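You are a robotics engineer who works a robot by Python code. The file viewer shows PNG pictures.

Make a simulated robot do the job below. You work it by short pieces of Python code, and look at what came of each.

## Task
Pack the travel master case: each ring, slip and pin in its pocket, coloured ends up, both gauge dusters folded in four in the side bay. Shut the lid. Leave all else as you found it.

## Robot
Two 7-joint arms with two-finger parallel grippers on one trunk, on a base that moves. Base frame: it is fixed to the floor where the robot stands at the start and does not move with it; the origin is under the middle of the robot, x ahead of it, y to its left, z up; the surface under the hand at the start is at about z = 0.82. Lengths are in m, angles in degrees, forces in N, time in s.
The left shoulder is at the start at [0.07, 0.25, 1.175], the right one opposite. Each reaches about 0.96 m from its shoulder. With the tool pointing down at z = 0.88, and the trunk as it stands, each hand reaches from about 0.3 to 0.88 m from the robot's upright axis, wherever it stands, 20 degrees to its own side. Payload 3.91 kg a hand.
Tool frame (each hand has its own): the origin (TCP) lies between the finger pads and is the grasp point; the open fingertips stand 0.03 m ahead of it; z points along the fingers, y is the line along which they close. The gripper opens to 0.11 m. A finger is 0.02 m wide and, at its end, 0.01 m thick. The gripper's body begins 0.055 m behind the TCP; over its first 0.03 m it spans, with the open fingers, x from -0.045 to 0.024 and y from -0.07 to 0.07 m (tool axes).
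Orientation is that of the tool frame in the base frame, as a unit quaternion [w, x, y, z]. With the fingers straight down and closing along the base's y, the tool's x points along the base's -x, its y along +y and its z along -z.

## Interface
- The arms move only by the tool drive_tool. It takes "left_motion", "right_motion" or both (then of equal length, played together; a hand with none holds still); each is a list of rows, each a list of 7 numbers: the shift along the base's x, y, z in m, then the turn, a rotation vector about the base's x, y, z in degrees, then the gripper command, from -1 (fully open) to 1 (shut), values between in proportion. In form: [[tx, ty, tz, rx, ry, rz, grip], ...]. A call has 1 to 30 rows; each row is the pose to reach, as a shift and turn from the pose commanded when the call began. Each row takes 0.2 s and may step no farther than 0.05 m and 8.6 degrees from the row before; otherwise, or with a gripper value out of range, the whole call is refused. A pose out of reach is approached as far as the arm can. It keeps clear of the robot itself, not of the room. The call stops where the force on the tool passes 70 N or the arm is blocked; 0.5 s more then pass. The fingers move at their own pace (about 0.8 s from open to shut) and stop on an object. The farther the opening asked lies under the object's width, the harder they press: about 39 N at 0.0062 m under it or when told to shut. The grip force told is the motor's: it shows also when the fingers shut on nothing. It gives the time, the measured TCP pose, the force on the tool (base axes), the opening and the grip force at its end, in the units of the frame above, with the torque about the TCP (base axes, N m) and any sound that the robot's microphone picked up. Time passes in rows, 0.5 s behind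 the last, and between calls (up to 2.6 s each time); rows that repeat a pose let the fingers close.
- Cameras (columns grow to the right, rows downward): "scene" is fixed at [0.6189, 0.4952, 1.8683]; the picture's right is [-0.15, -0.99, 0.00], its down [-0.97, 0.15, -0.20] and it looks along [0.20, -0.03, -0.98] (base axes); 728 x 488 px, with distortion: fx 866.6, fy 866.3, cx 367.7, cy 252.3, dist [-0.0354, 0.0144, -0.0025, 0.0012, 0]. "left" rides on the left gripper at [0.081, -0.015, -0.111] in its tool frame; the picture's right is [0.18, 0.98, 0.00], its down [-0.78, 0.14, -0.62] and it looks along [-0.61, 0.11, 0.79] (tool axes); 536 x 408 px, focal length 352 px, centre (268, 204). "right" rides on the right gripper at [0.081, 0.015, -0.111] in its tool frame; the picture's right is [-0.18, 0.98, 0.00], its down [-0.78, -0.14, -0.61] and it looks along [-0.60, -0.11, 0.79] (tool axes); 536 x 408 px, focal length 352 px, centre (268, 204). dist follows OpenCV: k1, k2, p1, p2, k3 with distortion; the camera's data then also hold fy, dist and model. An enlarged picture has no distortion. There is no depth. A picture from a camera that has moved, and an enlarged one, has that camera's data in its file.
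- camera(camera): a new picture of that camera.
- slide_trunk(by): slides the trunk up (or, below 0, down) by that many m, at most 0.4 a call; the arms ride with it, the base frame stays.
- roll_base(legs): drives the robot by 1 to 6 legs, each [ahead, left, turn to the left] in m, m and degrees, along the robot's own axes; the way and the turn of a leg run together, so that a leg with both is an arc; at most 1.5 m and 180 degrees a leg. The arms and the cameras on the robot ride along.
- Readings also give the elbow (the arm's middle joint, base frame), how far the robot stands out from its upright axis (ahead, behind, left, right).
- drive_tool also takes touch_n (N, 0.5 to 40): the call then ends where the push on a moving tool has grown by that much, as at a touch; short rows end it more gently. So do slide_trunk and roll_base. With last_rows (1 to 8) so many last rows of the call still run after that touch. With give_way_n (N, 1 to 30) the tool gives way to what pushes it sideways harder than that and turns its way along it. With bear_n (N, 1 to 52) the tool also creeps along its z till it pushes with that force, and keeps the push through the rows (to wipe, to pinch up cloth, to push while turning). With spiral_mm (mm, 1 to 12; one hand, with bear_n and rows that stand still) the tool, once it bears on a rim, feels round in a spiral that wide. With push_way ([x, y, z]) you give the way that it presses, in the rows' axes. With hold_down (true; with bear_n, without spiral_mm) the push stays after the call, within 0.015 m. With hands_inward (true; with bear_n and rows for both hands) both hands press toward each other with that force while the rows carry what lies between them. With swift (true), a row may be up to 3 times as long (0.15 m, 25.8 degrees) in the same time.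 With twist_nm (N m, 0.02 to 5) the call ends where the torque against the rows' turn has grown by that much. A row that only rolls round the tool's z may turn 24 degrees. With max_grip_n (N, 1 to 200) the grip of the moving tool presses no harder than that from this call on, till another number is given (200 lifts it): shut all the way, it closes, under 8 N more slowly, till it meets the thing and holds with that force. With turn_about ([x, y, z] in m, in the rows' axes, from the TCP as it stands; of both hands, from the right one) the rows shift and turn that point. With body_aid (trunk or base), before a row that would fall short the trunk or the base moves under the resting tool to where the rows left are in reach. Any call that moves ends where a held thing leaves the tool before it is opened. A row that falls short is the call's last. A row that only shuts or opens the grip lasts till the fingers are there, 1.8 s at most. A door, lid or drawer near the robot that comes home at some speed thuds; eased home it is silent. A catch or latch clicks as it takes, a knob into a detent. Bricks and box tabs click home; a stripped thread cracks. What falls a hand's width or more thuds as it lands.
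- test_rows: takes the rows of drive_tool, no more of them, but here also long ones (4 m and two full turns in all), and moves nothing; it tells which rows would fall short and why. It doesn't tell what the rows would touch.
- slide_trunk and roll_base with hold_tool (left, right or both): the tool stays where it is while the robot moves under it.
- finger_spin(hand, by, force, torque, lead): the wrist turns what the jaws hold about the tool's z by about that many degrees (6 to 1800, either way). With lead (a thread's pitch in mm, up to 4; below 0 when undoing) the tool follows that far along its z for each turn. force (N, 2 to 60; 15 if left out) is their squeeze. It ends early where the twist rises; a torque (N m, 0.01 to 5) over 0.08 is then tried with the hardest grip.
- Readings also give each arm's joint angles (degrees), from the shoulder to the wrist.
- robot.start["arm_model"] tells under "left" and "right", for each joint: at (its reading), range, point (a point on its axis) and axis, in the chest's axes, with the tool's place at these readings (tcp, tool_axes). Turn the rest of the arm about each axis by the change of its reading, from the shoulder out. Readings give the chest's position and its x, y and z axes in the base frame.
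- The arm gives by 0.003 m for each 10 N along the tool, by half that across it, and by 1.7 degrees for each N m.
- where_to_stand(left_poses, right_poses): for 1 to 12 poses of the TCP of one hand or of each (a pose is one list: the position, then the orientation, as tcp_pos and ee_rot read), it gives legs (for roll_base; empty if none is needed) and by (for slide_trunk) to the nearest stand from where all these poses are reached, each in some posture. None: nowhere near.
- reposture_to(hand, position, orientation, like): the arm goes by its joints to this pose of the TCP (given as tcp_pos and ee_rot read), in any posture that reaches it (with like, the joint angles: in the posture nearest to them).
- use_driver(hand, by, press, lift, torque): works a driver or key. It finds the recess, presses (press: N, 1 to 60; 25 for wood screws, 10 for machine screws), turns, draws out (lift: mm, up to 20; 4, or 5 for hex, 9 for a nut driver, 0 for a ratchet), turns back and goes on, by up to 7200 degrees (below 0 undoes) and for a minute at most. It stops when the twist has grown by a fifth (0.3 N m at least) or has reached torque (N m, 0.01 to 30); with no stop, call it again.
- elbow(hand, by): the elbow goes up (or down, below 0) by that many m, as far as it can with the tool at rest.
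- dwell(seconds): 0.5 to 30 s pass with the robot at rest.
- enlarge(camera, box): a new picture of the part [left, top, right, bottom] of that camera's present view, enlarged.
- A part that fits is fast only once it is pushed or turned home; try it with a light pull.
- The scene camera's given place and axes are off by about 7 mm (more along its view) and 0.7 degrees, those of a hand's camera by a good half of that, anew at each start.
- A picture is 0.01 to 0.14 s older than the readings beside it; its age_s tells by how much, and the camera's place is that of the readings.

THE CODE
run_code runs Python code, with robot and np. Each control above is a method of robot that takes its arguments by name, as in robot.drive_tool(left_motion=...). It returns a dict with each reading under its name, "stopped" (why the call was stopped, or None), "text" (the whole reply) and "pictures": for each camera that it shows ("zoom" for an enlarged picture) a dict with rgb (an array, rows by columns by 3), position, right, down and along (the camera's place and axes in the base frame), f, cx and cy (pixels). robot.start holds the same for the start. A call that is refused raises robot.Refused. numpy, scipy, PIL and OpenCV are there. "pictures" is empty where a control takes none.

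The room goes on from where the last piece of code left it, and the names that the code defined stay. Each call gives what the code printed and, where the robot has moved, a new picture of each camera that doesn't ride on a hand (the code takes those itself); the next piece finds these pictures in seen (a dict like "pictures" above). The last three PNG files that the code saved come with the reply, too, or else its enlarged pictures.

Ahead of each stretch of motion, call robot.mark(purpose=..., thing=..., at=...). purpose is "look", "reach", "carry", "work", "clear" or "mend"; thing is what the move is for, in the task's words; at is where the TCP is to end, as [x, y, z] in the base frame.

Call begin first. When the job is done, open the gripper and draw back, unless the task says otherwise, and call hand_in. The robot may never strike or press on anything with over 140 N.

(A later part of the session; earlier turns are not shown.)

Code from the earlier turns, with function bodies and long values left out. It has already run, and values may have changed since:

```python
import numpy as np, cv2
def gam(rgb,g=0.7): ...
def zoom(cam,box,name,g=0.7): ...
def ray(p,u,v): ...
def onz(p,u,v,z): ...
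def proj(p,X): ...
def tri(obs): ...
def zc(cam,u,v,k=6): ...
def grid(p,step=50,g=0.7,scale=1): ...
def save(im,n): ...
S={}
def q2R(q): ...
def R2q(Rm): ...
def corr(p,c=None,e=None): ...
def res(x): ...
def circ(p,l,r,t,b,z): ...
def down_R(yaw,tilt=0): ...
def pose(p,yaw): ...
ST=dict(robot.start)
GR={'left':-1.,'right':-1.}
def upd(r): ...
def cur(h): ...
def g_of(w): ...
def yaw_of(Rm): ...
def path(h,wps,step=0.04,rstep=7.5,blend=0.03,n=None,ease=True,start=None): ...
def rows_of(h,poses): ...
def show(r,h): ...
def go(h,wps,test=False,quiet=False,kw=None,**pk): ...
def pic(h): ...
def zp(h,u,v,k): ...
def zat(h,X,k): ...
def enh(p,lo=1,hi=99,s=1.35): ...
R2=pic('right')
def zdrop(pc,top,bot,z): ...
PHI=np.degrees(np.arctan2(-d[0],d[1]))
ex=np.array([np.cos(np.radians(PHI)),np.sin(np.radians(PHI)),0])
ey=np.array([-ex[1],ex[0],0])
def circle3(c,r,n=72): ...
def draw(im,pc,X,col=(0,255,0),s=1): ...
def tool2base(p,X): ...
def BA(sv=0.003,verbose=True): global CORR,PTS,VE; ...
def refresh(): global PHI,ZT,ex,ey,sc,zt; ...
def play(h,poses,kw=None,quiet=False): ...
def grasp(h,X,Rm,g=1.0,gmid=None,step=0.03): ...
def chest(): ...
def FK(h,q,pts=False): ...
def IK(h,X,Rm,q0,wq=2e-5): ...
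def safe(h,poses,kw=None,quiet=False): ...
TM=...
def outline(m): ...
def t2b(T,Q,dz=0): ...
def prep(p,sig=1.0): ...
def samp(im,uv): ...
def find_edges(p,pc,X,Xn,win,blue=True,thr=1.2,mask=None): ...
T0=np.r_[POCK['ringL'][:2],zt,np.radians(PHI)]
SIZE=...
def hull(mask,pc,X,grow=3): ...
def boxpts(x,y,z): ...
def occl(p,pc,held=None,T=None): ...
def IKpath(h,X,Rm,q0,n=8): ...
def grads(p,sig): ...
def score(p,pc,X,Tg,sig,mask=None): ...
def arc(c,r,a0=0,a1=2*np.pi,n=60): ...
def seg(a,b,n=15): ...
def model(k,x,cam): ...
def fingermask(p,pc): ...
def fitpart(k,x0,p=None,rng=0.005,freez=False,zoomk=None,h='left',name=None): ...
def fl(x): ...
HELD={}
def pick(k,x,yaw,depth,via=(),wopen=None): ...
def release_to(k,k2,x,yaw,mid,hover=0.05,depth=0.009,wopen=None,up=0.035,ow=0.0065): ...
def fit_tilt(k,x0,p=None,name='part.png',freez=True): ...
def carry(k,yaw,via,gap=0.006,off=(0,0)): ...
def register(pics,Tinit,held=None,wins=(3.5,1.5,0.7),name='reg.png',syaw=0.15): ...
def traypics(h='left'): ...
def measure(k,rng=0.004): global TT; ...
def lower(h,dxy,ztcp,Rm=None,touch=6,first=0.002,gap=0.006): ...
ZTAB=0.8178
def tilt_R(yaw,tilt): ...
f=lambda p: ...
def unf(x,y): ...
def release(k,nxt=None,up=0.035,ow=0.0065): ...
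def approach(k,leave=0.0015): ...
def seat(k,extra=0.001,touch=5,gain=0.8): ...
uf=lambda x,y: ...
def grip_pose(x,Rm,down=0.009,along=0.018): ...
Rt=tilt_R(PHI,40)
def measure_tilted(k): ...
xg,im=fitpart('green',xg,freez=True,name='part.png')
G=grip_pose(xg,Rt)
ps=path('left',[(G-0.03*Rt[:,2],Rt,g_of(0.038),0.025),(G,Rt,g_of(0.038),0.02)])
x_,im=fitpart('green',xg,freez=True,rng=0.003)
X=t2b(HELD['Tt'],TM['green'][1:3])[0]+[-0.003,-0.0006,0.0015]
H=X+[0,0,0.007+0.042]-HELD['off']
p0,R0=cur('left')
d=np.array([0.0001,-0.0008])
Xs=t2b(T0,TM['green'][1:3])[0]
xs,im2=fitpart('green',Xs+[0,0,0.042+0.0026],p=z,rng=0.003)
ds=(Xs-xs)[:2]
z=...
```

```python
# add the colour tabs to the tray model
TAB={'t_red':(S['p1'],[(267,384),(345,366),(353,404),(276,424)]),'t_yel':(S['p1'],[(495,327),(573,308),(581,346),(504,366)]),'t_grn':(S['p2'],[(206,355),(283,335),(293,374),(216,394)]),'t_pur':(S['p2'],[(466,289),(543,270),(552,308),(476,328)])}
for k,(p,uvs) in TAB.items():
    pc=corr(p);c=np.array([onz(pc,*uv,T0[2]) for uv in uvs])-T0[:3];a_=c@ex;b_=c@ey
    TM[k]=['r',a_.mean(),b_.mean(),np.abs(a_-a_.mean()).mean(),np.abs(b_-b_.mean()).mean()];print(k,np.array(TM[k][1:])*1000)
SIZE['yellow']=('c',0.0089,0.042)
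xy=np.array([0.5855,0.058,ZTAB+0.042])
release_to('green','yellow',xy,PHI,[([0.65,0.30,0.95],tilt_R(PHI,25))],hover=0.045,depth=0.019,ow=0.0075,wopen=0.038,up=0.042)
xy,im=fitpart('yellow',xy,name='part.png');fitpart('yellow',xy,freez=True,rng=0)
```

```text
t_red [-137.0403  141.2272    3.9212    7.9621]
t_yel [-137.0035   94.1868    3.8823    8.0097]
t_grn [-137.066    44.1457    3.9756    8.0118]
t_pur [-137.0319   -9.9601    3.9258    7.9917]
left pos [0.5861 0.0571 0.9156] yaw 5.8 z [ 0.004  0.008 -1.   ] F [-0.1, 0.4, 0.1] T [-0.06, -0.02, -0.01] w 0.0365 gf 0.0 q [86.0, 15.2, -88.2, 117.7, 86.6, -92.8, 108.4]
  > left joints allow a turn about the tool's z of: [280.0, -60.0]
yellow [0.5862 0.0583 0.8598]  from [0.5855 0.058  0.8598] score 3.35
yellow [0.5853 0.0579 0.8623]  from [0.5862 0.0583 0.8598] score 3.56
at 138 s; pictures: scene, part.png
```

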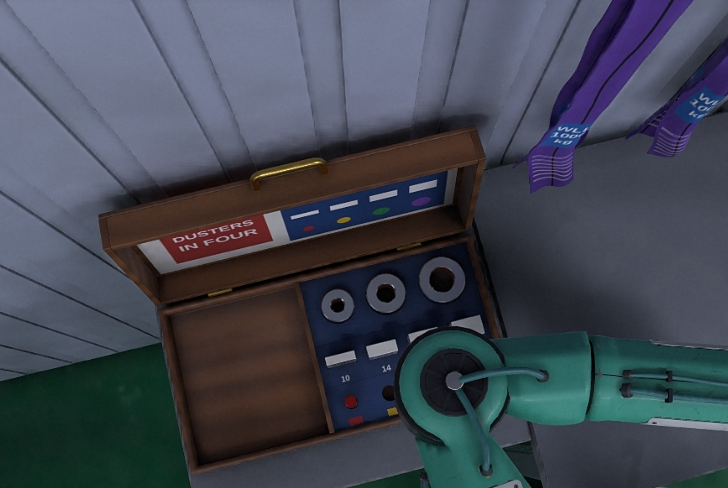

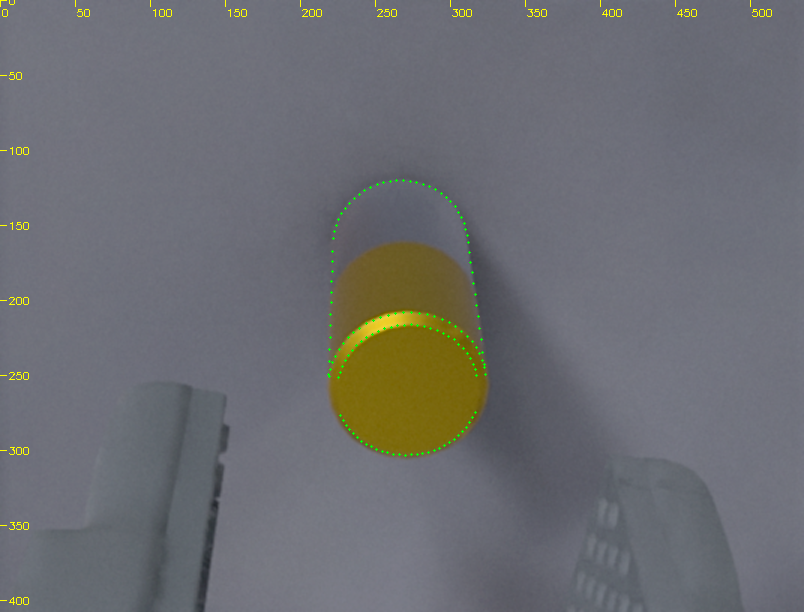

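```python
pick('yellow',xy,PHI,0.019)
carry('yellow',PHI,lambda p0,R0,H,Rm:[(p0+[0,0,0.07],R0,1,0.03),(H+[-0.015,-0.05,0.06],Rm,1),(H+[0,0,0.045],Rm,1)],gap=0.006,off=(0.0003,0))
measure('yellow')
```

```text
left pos [0.5865 0.0589 0.8699] yaw 5.8 z [-0.004 -0.008 -1.   ] F [0.2, -0.1, 0.2] T [0.01, 0.03, 0.0] w 0.0165 gf 39.5 q [81.9, 16.0, -91.6, 117.3, 81.2, -89.7, 107.4]
  > left joints allow a turn about the tool's z of: [280.0, -70.0]
left pos [0.6641 0.4687 0.8983] yaw 5.3 z [-0.     0.006 -1.   ] F [-0.1, 0.1, -0.4] T [-0.02, -0.01, -0.01] w 0.0165 gf 38.7 q [81.8, 73.3, -85.6, 118.3, 86.0, -88.3, 50.4]
  > left joints allow a turn about the tool's z of: [220.0, -120.0]
yellow [0.6637 0.4691 0.8882]  from [0.6641 0.4687 0.8882] score 3.69
yellow [0.6635 0.4691 0.8884]  from [0.6637 0.4691 0.8882] score 3.58
tray [0.789  0.3875 0.8399] phi 6.09 n 185 med 0.31 sd mm [0.04 0.04 0.08]
pocket [0.6645 0.469  0.8399] shift mm [ 0.89 -0.08] gap mm 6.3
at 145 s; pictures: scene, reg.png, part.png
```

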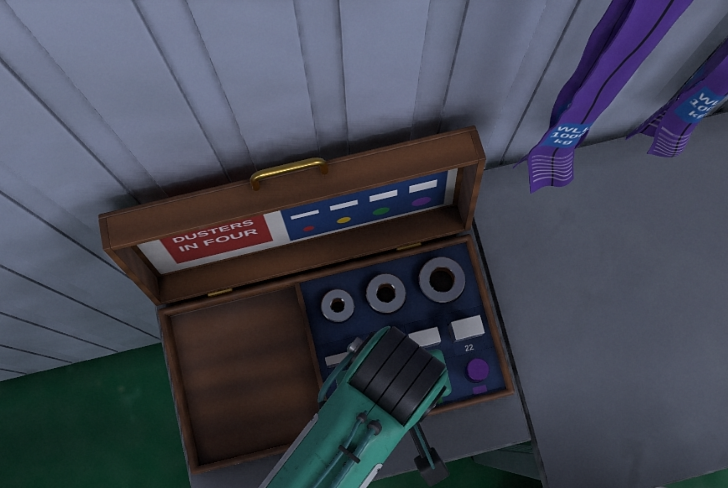

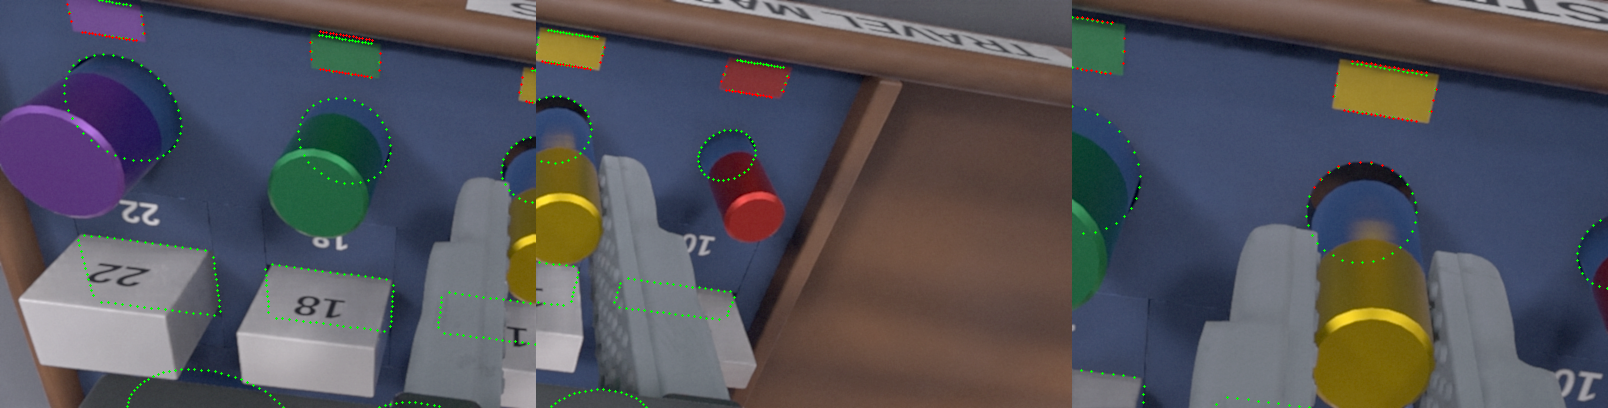

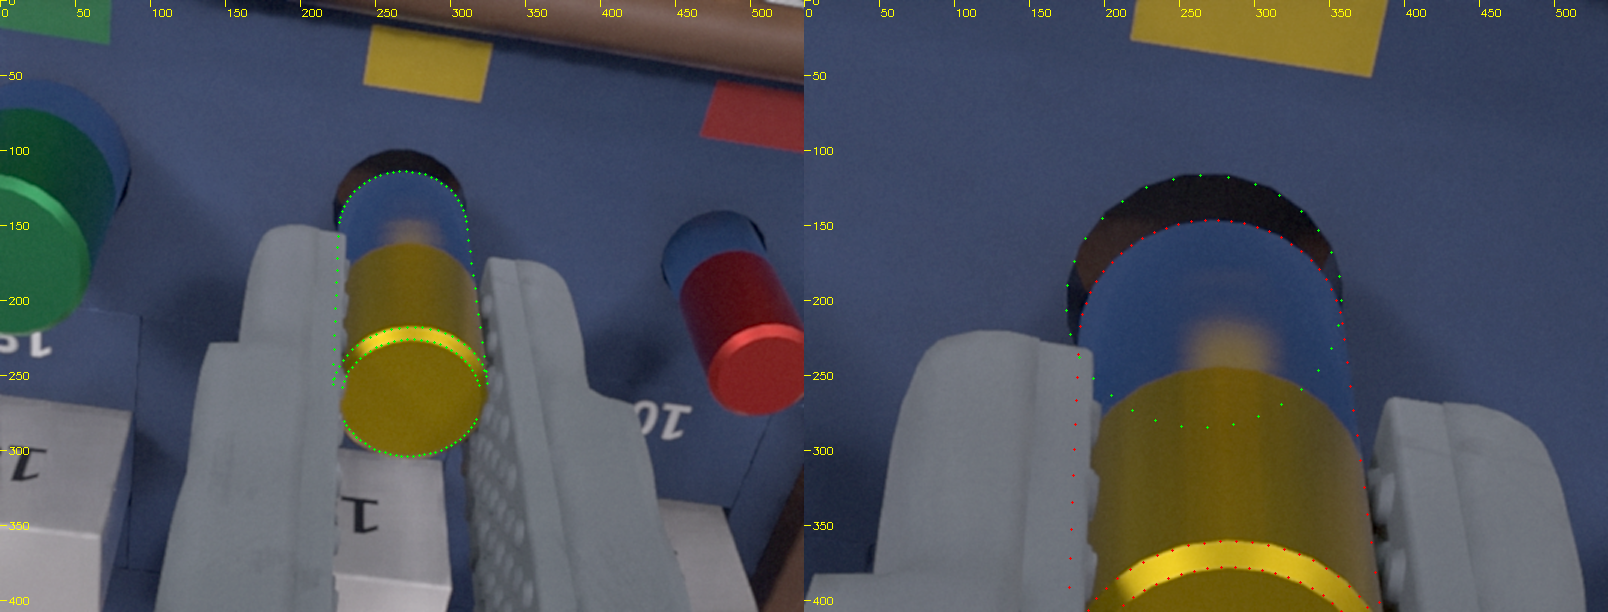

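```python
TT=HELD['T'].copy();HELD['d']=HELD['d']*0.7
approach('yellow')
ok=np.abs(HELD['d']).max()<0.0015 and seat('yellow')
save(grid(zp('left',268,150,2),scale=1.5),'z.png')
p0,R0=cur('left')
for tg,yaw,tl in[([0.45,0.80,1.15],95,45),([0.40,0.85,1.15],100,45),([0.35,0.9,1.15],110,45),([0.3,0.85,1.15],120,45)]:
    go('left',[(p0+[0,0,.045],None),(p0+[-.1,.1,.2],tilt_R(35,15)),(tg,tilt_R(yaw,tl))],test=True)
```

```text
left pos [0.6648 0.4685 0.8938] yaw 5.3 z [-0.002  0.006 -1.   ] F [0.1, 0.2, -0.4] T [-0.03, 0.01, 0.0] w 0.0165 gf 38.9 q [81.4, 73.2, -85.7, 118.2, 85.7, -87.8, 50.5]
  > left joints allow a turn about the tool's z of: [220.0, -120.0]
yellow [0.6642 0.4684 0.8837]  from [0.6648 0.4685 0.8837] score 3.82
yellow [0.664  0.4684 0.884 ]  from [0.6642 0.4684 0.8837] score 3.72
tray [0.7889 0.3874 0.84  ] phi 6.07 n 176 med 0.26 sd mm [0.03 0.04 0.08]
pocket [0.6644 0.4689 0.84  ] shift mm [0.24 0.48] gap mm 1.7 
left pos [0.6654 0.4691 0.8802] yaw 5.3 z [-0.     0.006 -1.   ] F [0.5, 0.1, 0.7] T [-0.02, -0.01, 0.01] w 0.0165 gf 39.1 q [79.9, 73.1, -86.3, 117.8, 84.4, -86.3, 50.3]
  > left joints allow a turn about the tool's z of: [220.0, -120.0]
above the seat by mm -0.7 xy err [0.4048 0.2174]
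17 every row is in reach
18 every row is in reach
19 every row is in reach
20 every row is in reach
at 146 s; pictures: scene, reg.png, part.png, z.png
```

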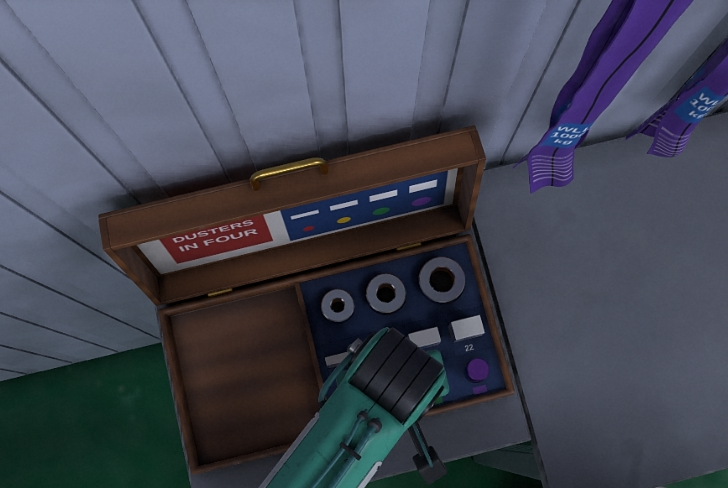

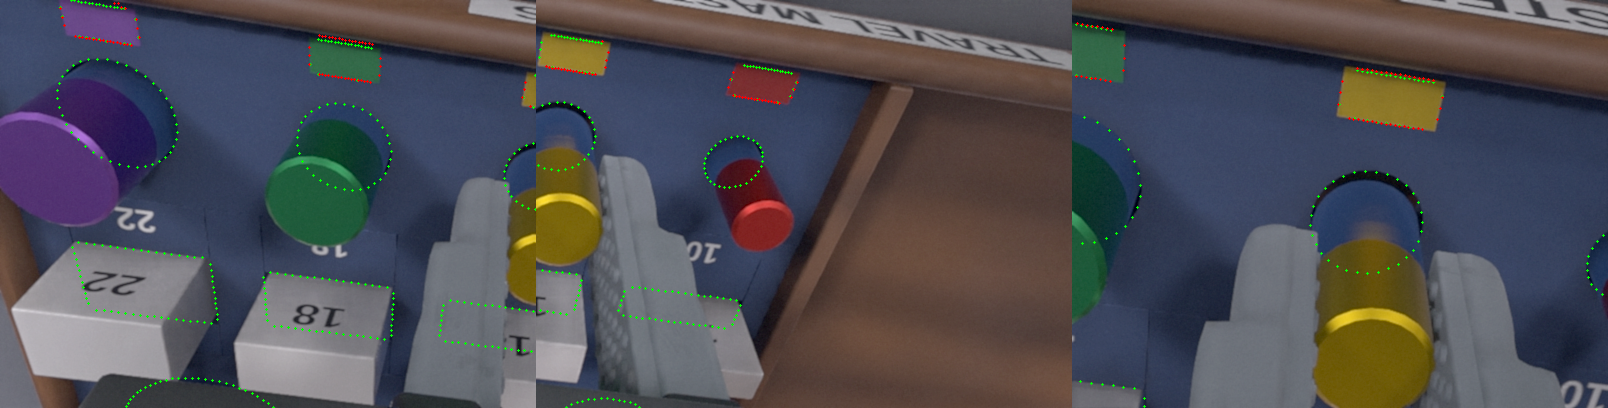

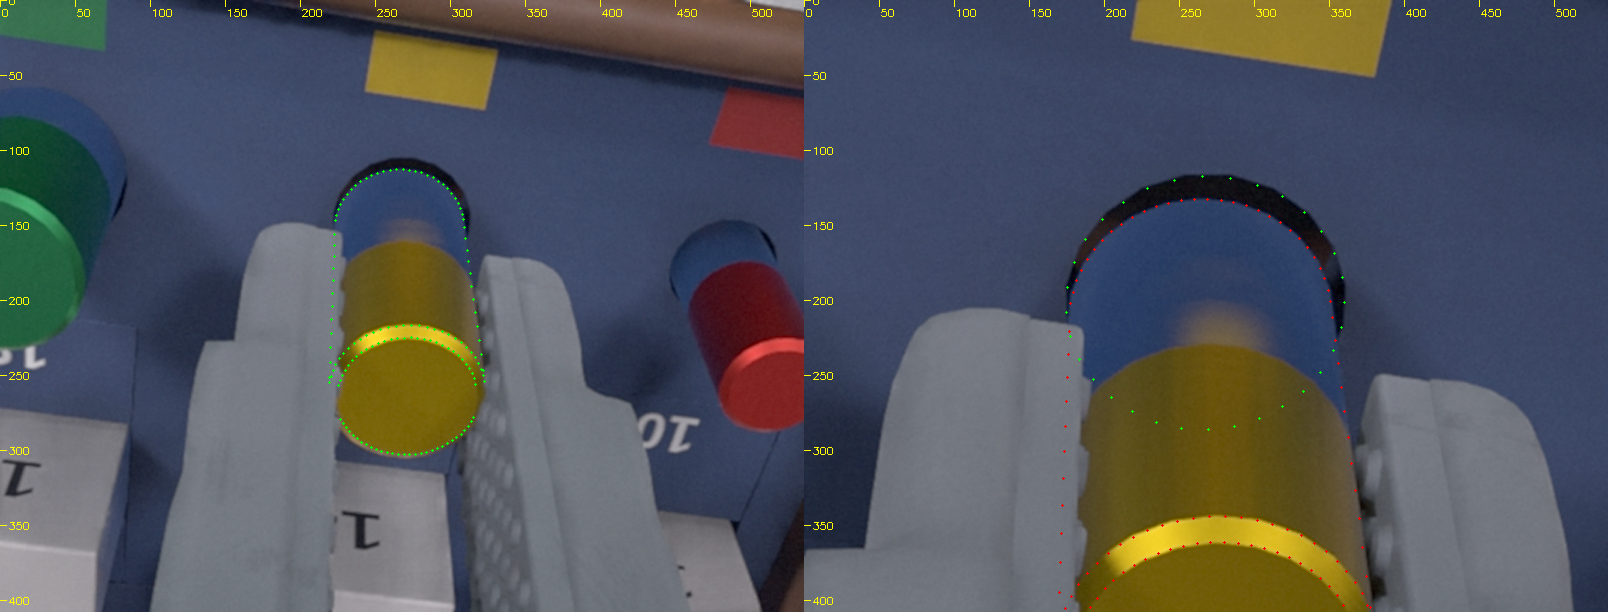

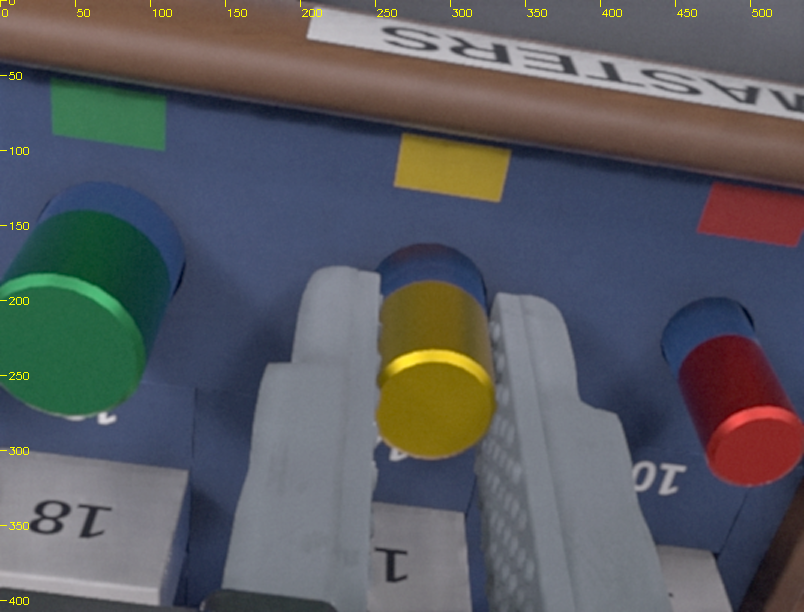

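```python
first,w0=release('yellow',up=0.042,ow=0.0075)
p0,R0=cur('left');tg=np.array([0.44,0.78,1.17])
ps=first+path('left',[w0,(p0+[-.1,.1,.2],tilt_R(35,15),g_of(0.02)),(tg,tilt_R(108,48),g_of(0.004))])
robot.mark(purpose='look',thing='gauge dusters',at=fl(tg))
r=safe('left',ps)
def flip(p,s=2,g=.65): return cv2.resize(gam(p['rgb'],g)[::-1,::-1],None,fx=s,fy=s,interpolation=cv2.INTER_CUBIC)
L12=pic('left');save(flip(L12),'l.png')
save(grid(zp('scene',400,340,3),scale=1.3),'s.png')
```

```text
left pos [0.4398 0.7801 1.1701] yaw 107.7 z [-0.224  0.71  -0.668] F [2.1, -1.2, 0.7] T [0.04, 0.16, 0.16] w 0.0041 gf 0.1 q [46.6, 123.5, -35.9, 120.0, 71.5, -109.9, 107.0]
  > left joints allow a turn about the tool's z of: [280.0, -60.0]
at 152 s; pictures: scene, l.png, s.png
```

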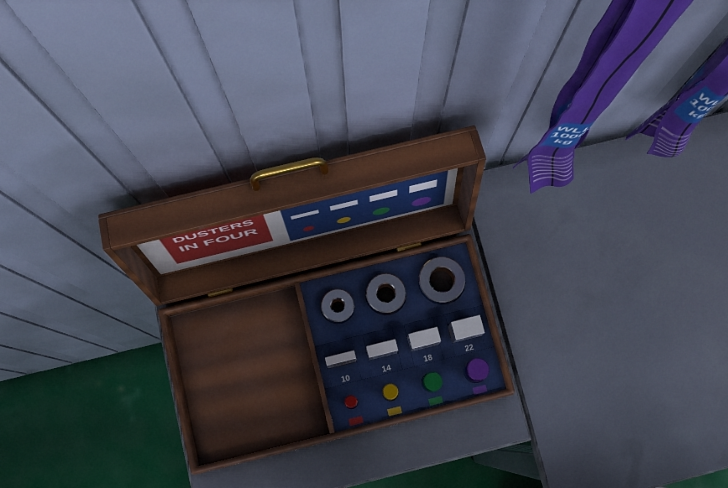

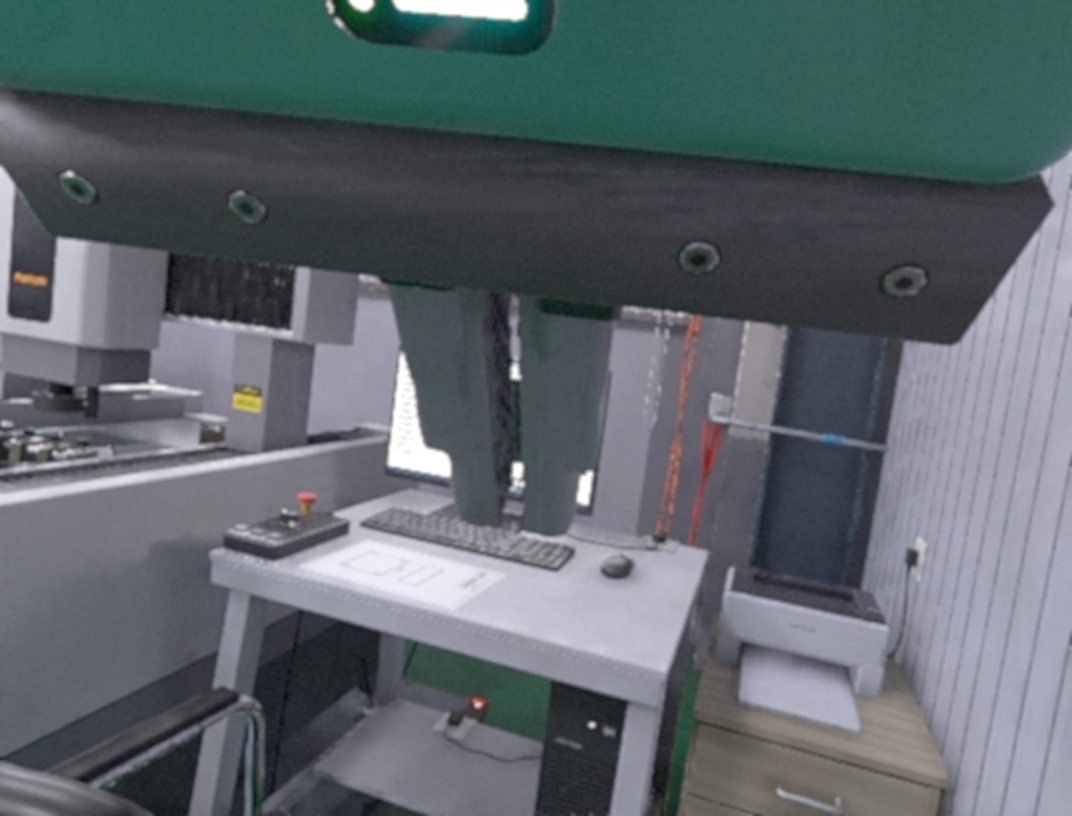

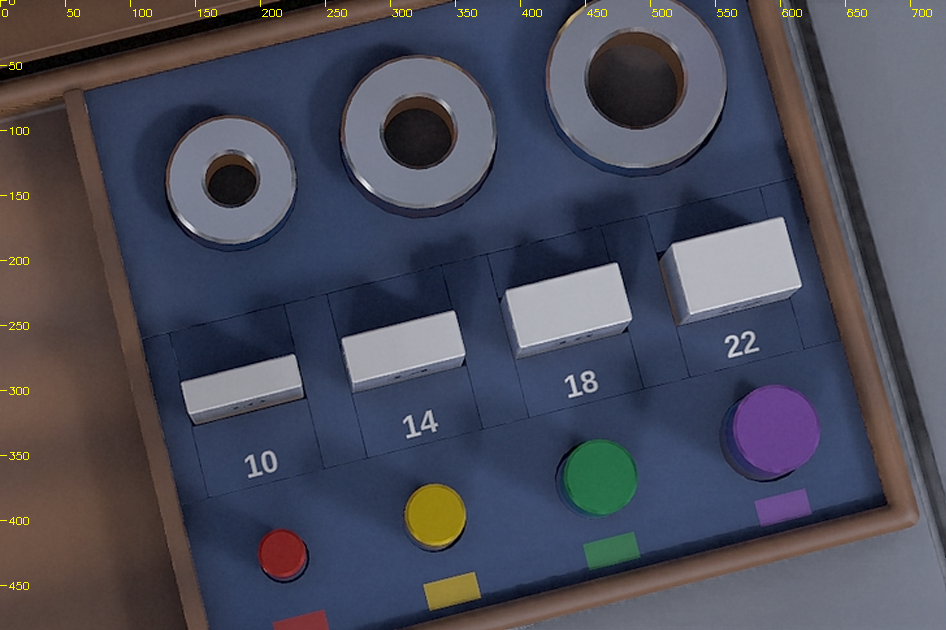

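```python
print(ST['left_elbow'])
opts=[([0.25,0.80,1.2],190,48),([0.15,0.85,1.2],190,48),([0.25,0.80,1.2],180,48),([0.3,0.80,1.2],170,48),([0.44,0.78,1.17],170,48),([0.44,0.78,1.17],185,48)]
for tg,yaw,tl in opts:
    print(tg,yaw,end=' ');go('left',[((cur('left')[0]+tg)/2,tilt_R((108+yaw)/2,tl)),(tg,tilt_R(yaw,tl))],test=True)
```

```text
[0.112, 0.68, 1.278]
[0.25, 0.8, 1.2] 190 13 every row is in reach
[0.15, 0.85, 1.2] 190 13 every row is in reach
[0.25, 0.8, 1.2] 180 12 every row is in reach
[0.3, 0.8, 1.2] 170 10 every row is in reach
[0.44, 0.78, 1.17] 170 10 every row is in reach
[0.44, 0.78, 1.17] 185 12 every row is in reach
at 152 s; pictures: scene
```

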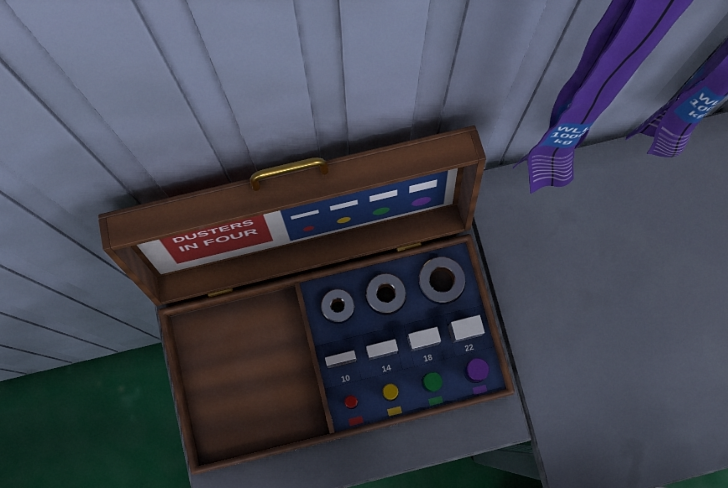

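```python
tg=np.array([0.22,0.81,1.2])
robot.mark(purpose='look',thing='gauge dusters',at=fl(tg))
r=safe('left',path('left',[((cur('left')[0]+tg)/2,tilt_R(148,48)),(tg,tilt_R(188,46))]))
L13=pic('left');save(flip(L13),'l.png');print(ST['left_elbow'])
```

```text
left pos [0.2201 0.8106 1.1996] yaw -171.8 z [-0.713 -0.101 -0.694] F [1.5, 1.0, 0.0] T [-0.08, 0.14, 0.08] w 0.0041 gf 0.0 q [31.5, 146.4, -60.0, 96.3, 108.8, -115.2, 143.2]
  > left joints allow a turn about the tool's z of: [310.0, -30.0]
[0.0931, 0.5758, 1.402]
at 155 s; pictures: scene, l.png
```

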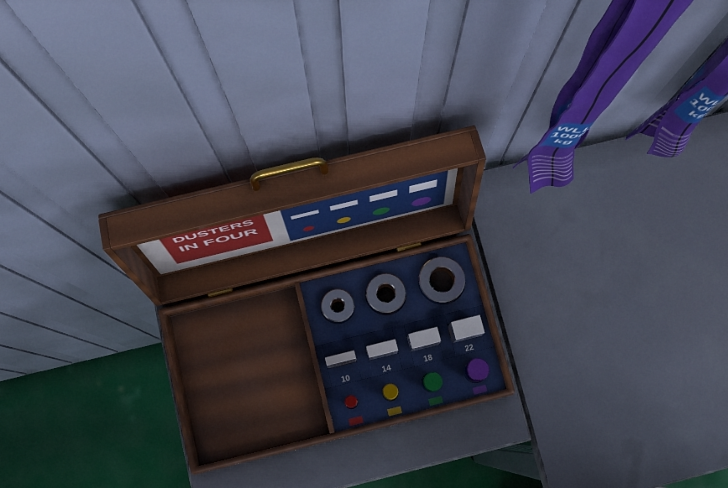

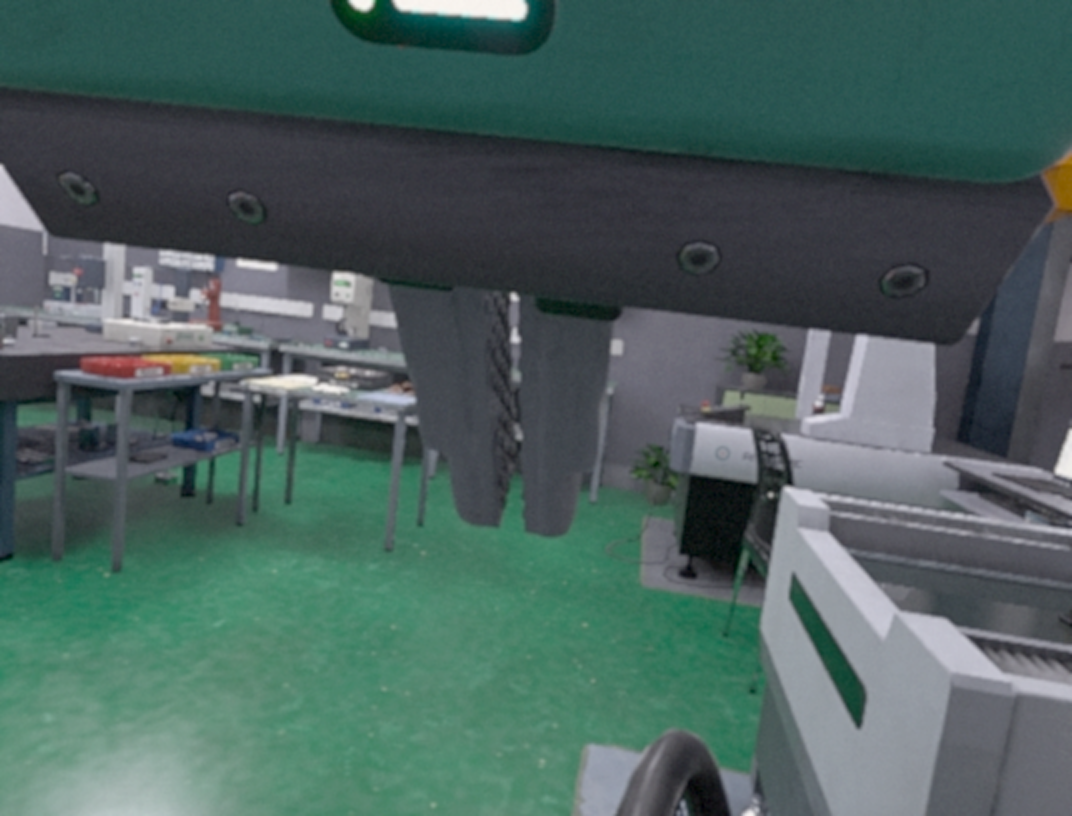

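```python
a=zp('left',*uf(330,390),6);b=zp('left',*uf(170,370),5);c=zp('left',*uf(300,420),3);d=zp('left',*uf(100,360),4)
save(np.vstack([np.hstack([flip(a,1.35,.9),flip(b,1.35,.8)]),np.hstack([flip(c,1.35,.8),flip(d,1.35,.8)])]),'m1.png')
pl=corr(L13);print([onz(pl,*uf(x,y),0) for x,y in[(388,550),(420,526),(256,512),(288,503),(116,571),(56,560),(240,526)]])
L13z=dict(a=a,b=b,c=c,d=d)
```

```text
[array([-2.8905, -0.6701,  0.    ]), array([-3.3791, -0.7132,  0.    ]), array([-3.0298, -1.5654,  0.    ]), array([-3.2986, -1.5423,  0.    ]), array([-1.98  , -1.4628,  0.    ]), array([-1.9449, -1.7402,  0.    ]), array([-2.7711, -1.4702,  0.    ])]
at 155 s; pictures: m1.png
```

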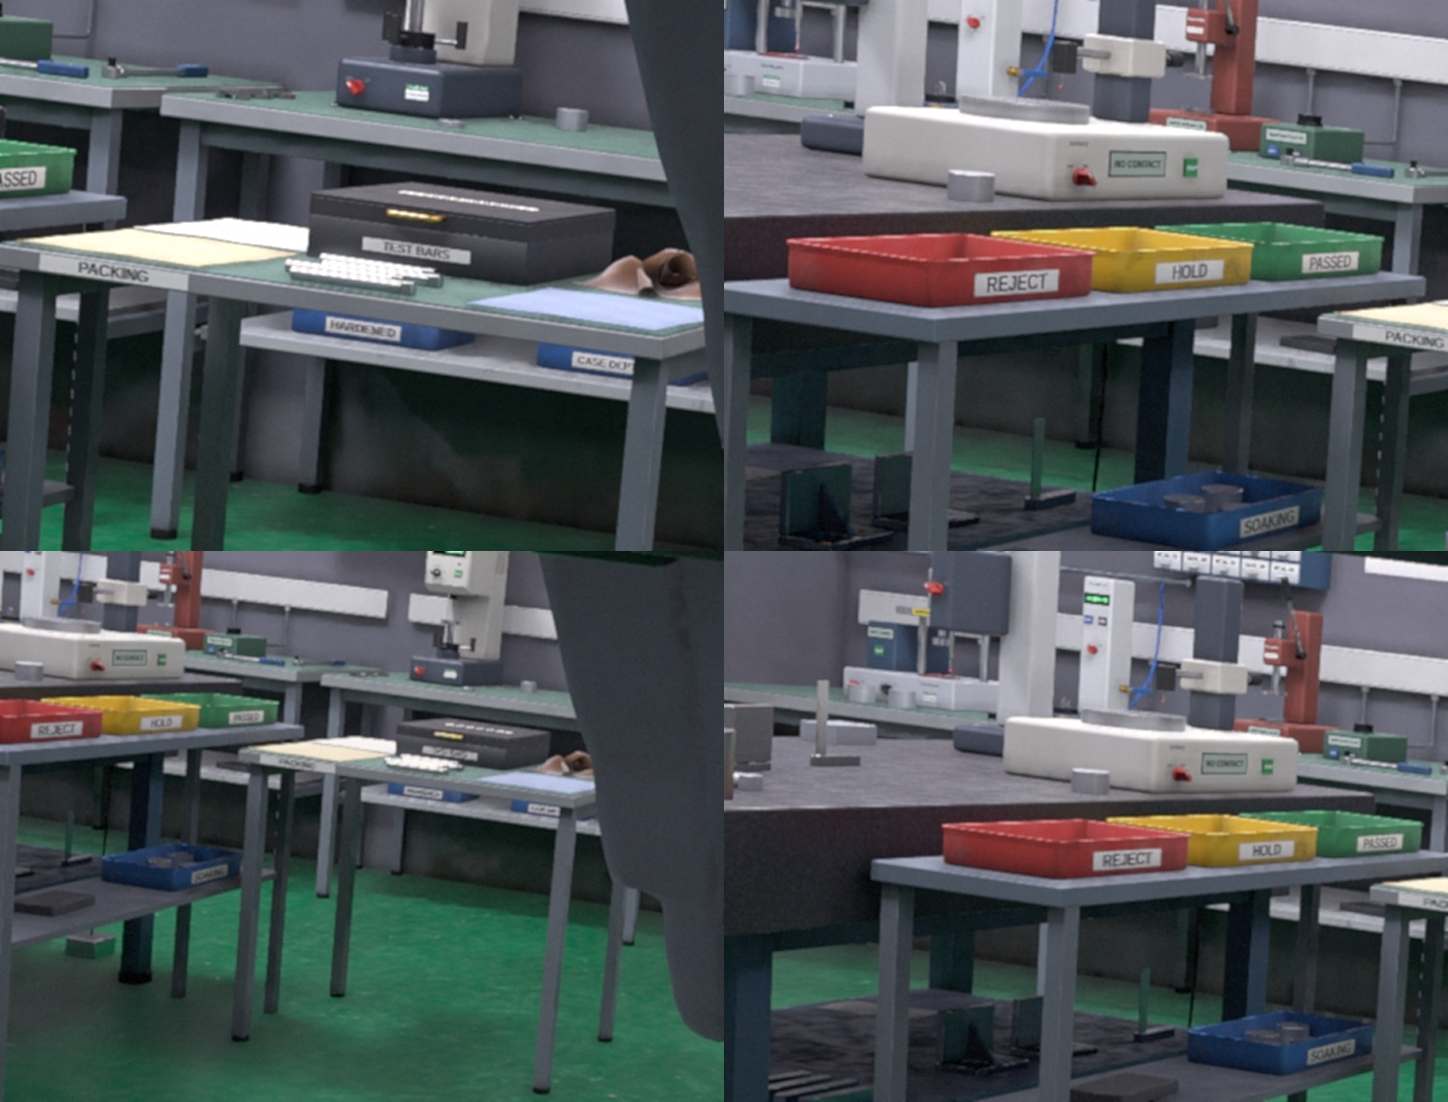

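```python
def simlin(h,qB):
    qA=np.array(ST[h+'_joint angles']);A=FK(h,qA)[0];B=FK(h,qB)[0];o=[]
    for t in np.linspace(0,1,9):
        X,Rm,J=FK(h,qA+(qB-qA)*t,True);s=np.clip((X-A)@(B-A)/((B-A)@(B-A)),0,1)
        o.append([*X,np.linalg.norm(X-A-s*(B-A)),*J[3],*J[5]])
    print(np.array(o).round(2))
BL=np.array([0.60,0.30,1.12]);RL=down_R(-84)
qL,e=IK('left',BL,RL,np.array([100,50,-92,125,100,-90,-20.]));print(qL.round(0),e);simlin('left',qL)
BR=np.array([0.62,-0.06,1.10]);RR=tilt_R(6,40)
qR,e=IK('right',BR,RR,np.array([90,45,-90,135,50,-85,90.]));print(qR.round(0),e);simlin('right',qR)
```

```text
[ 114.   53.  -85.  124.  116. -101.  -10.] 2.8118986295842174e-06
[[0.22 0.81 1.2  0.   0.09 0.57 1.4  0.35 0.83 1.33]
 [0.26 0.8  1.1  0.11 0.08 0.63 1.33 0.38 0.83 1.24]
 [0.34 0.77 1.02 0.18 0.1  0.68 1.25 0.44 0.81 1.18]
 [0.42 0.71 0.98 0.22 0.14 0.72 1.19 0.51 0.76 1.14]
 [0.5  0.64 0.97 0.23 0.21 0.73 1.14 0.57 0.68 1.14]
 [0.57 0.55 0.99 0.2  0.29 0.74 1.12 0.63 0.59 1.17]
 [0.61 0.46 1.03 0.14 0.37 0.72 1.13 0.65 0.5  1.22]
 [0.62 0.38 1.08 0.07 0.44 0.69 1.17 0.64 0.39 1.27]
 [0.6  0.3  1.12 0.   0.49 0.64 1.23 0.6  0.3  1.31]]
[105.  46. -78. 141.  74. -95.  87.] 4.606416471548535e-06
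[[ 0.62 -0.55  1.16  0.    0.28 -0.55  1.2   0.61 -0.44  1.32]
 [ 0.64 -0.5   1.18  0.03  0.3  -0.55  1.22  0.62 -0.39  1.33]
 [ 0.67 -0.45  1.19  0.06  0.32 -0.54  1.24  0.62 -0.33  1.33]
 [ 0.68 -0.38  1.18  0.08  0.35 -0.52  1.26  0.61 -0.27  1.32]
 [ 0.69 -0.31  1.17  0.09  0.39 -0.51  1.26  0.6  -0.21  1.31]
 [ 0.69 -0.24  1.16  0.08  0.42 -0.49  1.26  0.58 -0.16  1.29]
 [ 0.68 -0.18  1.14  0.06  0.46 -0.48  1.25  0.56 -0.12  1.27]
 [ 0.65 -0.11  1.12  0.04  0.49 -0.46  1.23  0.53 -0.09  1.26]
 [ 0.62 -0.06  1.1   0.    0.53 -0.44  1.2   0.5  -0.07  1.25]]
at 155 s; pictures: none, as the robot has not moved
```

```python
def both(wl,wr,kw=None,extra=None,test=True,quiet=False,**pk):
    pl_=path('left',wl,**pk);pr_=path('right',wr,**pk);n=max(len(pl_),len(pr_))
    pl_=path('left',wl,n=n,**pk);pr_=path('right',wr,n=n,**pk)
    if extra: pl_+=extra[0];pr_+=extra[1]
    return play2(pl_,pr_,kw,test,quiet)
def play2(pl_,pr_,kw=None,test=True,quiet=False):
    rl,rr=rows_of('left',pl_),rows_of('right',pr_)
    if test:
        t=robot.test_rows(left_motion=rl,right_motion=rr)['text']
        if 'every row is in reach' not in t or 'short' in t: raise RuntimeError(t)
    r=upd(robot.drive_tool(left_motion=rl,right_motion=rr,**(kw or {})));GR['left']=rl[-1][6];GR['right']=rr[-1][6]
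    if not quiet: show(r,['left','right'])
    return r
robot.mark(purpose='reach',thing='gauge dusters',at=[0.60,0.21,1.10])
r=both([([0.40,0.78,1.16],tilt_R(120,40),g_of(0.02)),([0.56,0.58,1.12],tilt_R(50,10),g_of(0.04)),([0.60,0.40,1.10],down_R(0),g_of(0.05))],
       [([0.66,-0.35,1.12],tilt_R(-45,30),g_of(0.08)),([0.66,-0.06,1.08],tilt_R(4,40),g_of(0.05))])
print(ST['left_elbow'],ST['right_elbow'])
r=upd(robot.roll_base(legs=[[0,-0.19,0]]));show(r,['left','right']);print(ST['robot x, y, heading'])
R4=pic('right');save(flip(R4),'r.png')
```

```text
Traceback (most recent call last):
  File "code82", line 16, in <module>
    r=both([([0.40,0.78,1.16],tilt_R(120,40),g_of(0.02)),([0.56,0.58,1.12],tilt_R(50,10),g_of(0.04)),([0.60,0.40,1.10],down_R(0),g_of(0.05))],
  File "code82", line 6, in both
    return play2(pl_,pr_,kw,test,quiet)
  File "code82", line 11, in play2
    if 'every row is in reach' not in t or 'short' in t: raise RuntimeError(t)
                                                         ^^^^^^^^^^^^^^^^^^^^^
RuntimeError: left hand would fall short: row 26 (row 26: joint 2, 7 at its end (1 is at the shoulder); short by 0.018 m and 219.0 degrees; another posture of the arm reaches the last pose; with body_aid the robot looks for a place from which the rows are in reach)
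at 155 s; pictures: scene
```

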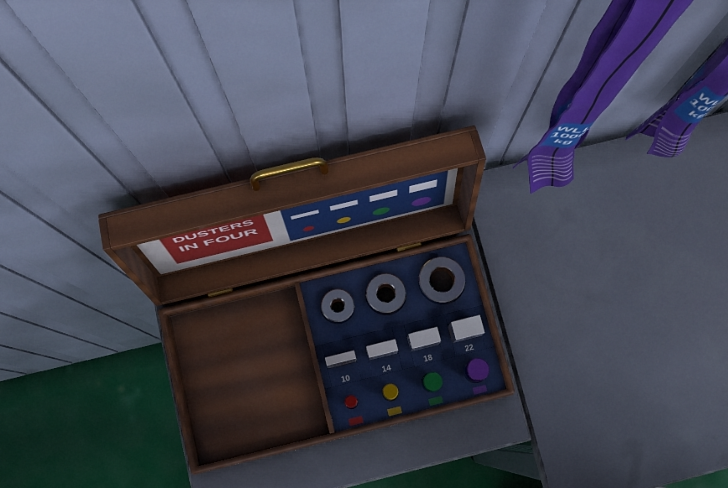

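```python
robot.mark(purpose='reach',thing='gauge dusters',at=[0.60,0.21,1.10])
r=both([([0.40,0.78,1.16],tilt_R(120,40),g_of(0.02)),([0.56,0.58,1.12],tilt_R(60,10),g_of(0.04)),([0.60,0.40,1.10],down_R(22),g_of(0.05))],
       [([0.66,-0.35,1.12],tilt_R(-45,30),g_of(0.08)),([0.66,-0.06,1.08],tilt_R(4,40),g_of(0.05))])
print(ST['left_elbow'],ST['right_elbow'])
r=upd(robot.roll_base(legs=[[0,-0.19,0]]));show(r,['left','right']);print(ST['robot x, y, heading'])
R4=pic('right');save(flip(R4),'r.png')
```

```text
left pos [0.5995 0.3993 1.0997] yaw 21.8 z [ 0.  0. -1.] F [0.0, 0.0, -0.1] T [0.0, 0.0, 0.0] w 0.0484 gf 0.0 q [-14.1, 127.7, 28.7, 125.7, 125.8, -77.1, 67.9]
right pos [ 0.6596 -0.0593  1.0801] yaw 4.2 z [ 0.643  0.05  -0.764] F [0.3, -0.3, 0.2] T [0.02, 0.07, 0.03] w 0.051 gf 0.0 q [131.2, 43.8, -112.3, 137.7, 74.0, -72.2, 92.6]
  > left joints allow a turn about the tool's z of: [250.0, -120.0]
  > right joints allow a turn about the tool's z of: [80.0, -270.0]
[0.3319, 0.6491, 1.3618] [0.4812, -0.4249, 1.3139]
left pos [0.5984 0.2107 1.0995] yaw 22.1 z [ 0.  0. -1.] F [0.1, 0.4, 0.1] T [-0.07, 0.02, 0.0] w 0.0484 gf 0.1 q [-14.0, 127.7, 28.6, 125.7, 125.8, -77.2, 67.9]
right pos [ 0.6595 -0.2483  1.0796] yaw 4.3 z [ 0.643  0.05  -0.764] F [0.0, 0.2, 0.1] T [-0.03, 0.03, -0.02] w 0.051 gf 0.0 q [131.2, 43.8, -112.3, 137.7, 74.0, -72.2, 92.6]
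[0.1795, -0.103, 0.1]
at 162 s; pictures: scene, r.png
```

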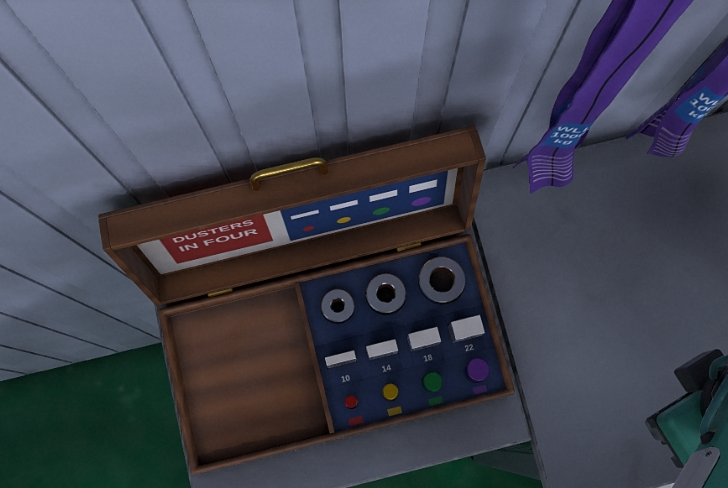

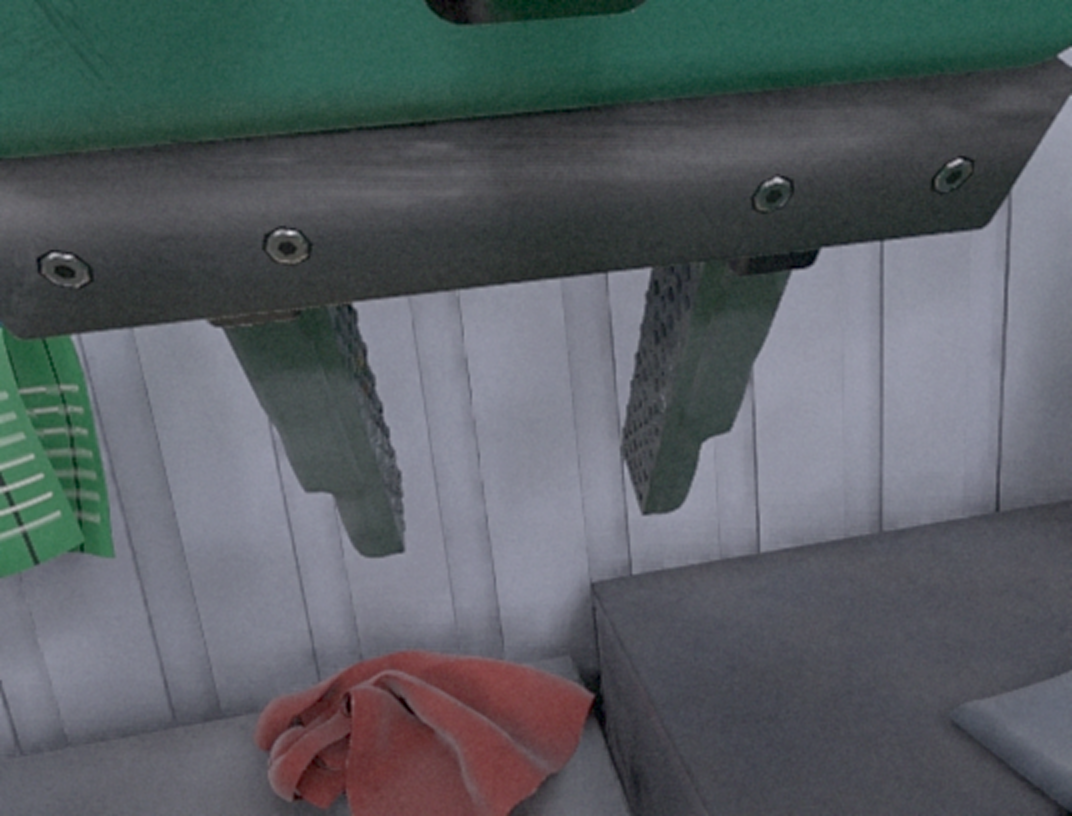

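```python
pr=corr(R4)
print('green sling',tri([(corr(R2),520,73),(pr,*uf(115,557))]))
print('table back right corner',tri([(corr(R2),365,196),(pr,*uf(572,656))]),'cab corner',tri([(corr(R2),364,226),(pr,*uf(591,583))]))
print('blue',tri([(corr(R2),220,233),(pr,*uf(950,714))]),'red corner',tri([(corr(R2),333,186),(pr,*uf(594,697))]))
R4z=zat('right',np.array([0.88,-0.15,0.84]),2.5);save(flip(R4z),'z.png')
BL=np.array([0.66,0.02,1.08]);RL=down_R(-84)
qL,e=IK('left',BL,RL,np.array([100,40,-92,118,100,-90,-10.]));print(qL.round(0),e);simlin('left',qL)
```

```text
green sling (array([ 0.8959, -0.0214,  0.9727]), [np.float64(0.0008621528094445819), np.float64(0.0008621528094444439)])
table back right corner (array([ 0.9849, -0.2663,  0.8202]), [np.float64(0.0010307554859967356), np.float64(0.0010307554859969312)]) cab corner (array([ 0.9866, -0.2864,  0.8752]), [np.float64(8.844893265552005e-05), np.float64(8.844893265572197e-05)])
blue (array([ 0.8047, -0.43  ,  0.8776]), [np.float64(0.0006249027649601863), np.float64(0.0006249027649602186)]) red corner (array([ 0.9197, -0.275 ,  0.8316]), [np.float64(0.0002934640444346941), np.float64(0.0002934640444347318)])
[108.  38. -87. 114. 108. -96.  -6.] 1.6894951836033865e-06
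[[0.59 0.21 1.1  0.   0.33 0.46 1.36 0.59 0.21 1.29]
 [0.59 0.27 1.11 0.07 0.27 0.5  1.31 0.57 0.3  1.3 ]
 [0.58 0.3  1.09 0.1  0.24 0.53 1.23 0.56 0.36 1.27]
 [0.59 0.3  1.06 0.1  0.26 0.55 1.15 0.57 0.38 1.24]
 [0.62 0.26 1.04 0.08 0.31 0.54 1.09 0.61 0.36 1.21]
 [0.64 0.2  1.04 0.07 0.38 0.52 1.07 0.65 0.3  1.2 ]
 [0.65 0.13 1.05 0.05 0.46 0.49 1.09 0.67 0.21 1.22]
 [0.66 0.06 1.06 0.02 0.53 0.44 1.14 0.68 0.11 1.25]
 [0.66 0.02 1.08 0.   0.56 0.37 1.22 0.66 0.02 1.27]]
at 162 s; pictures: z.png
```

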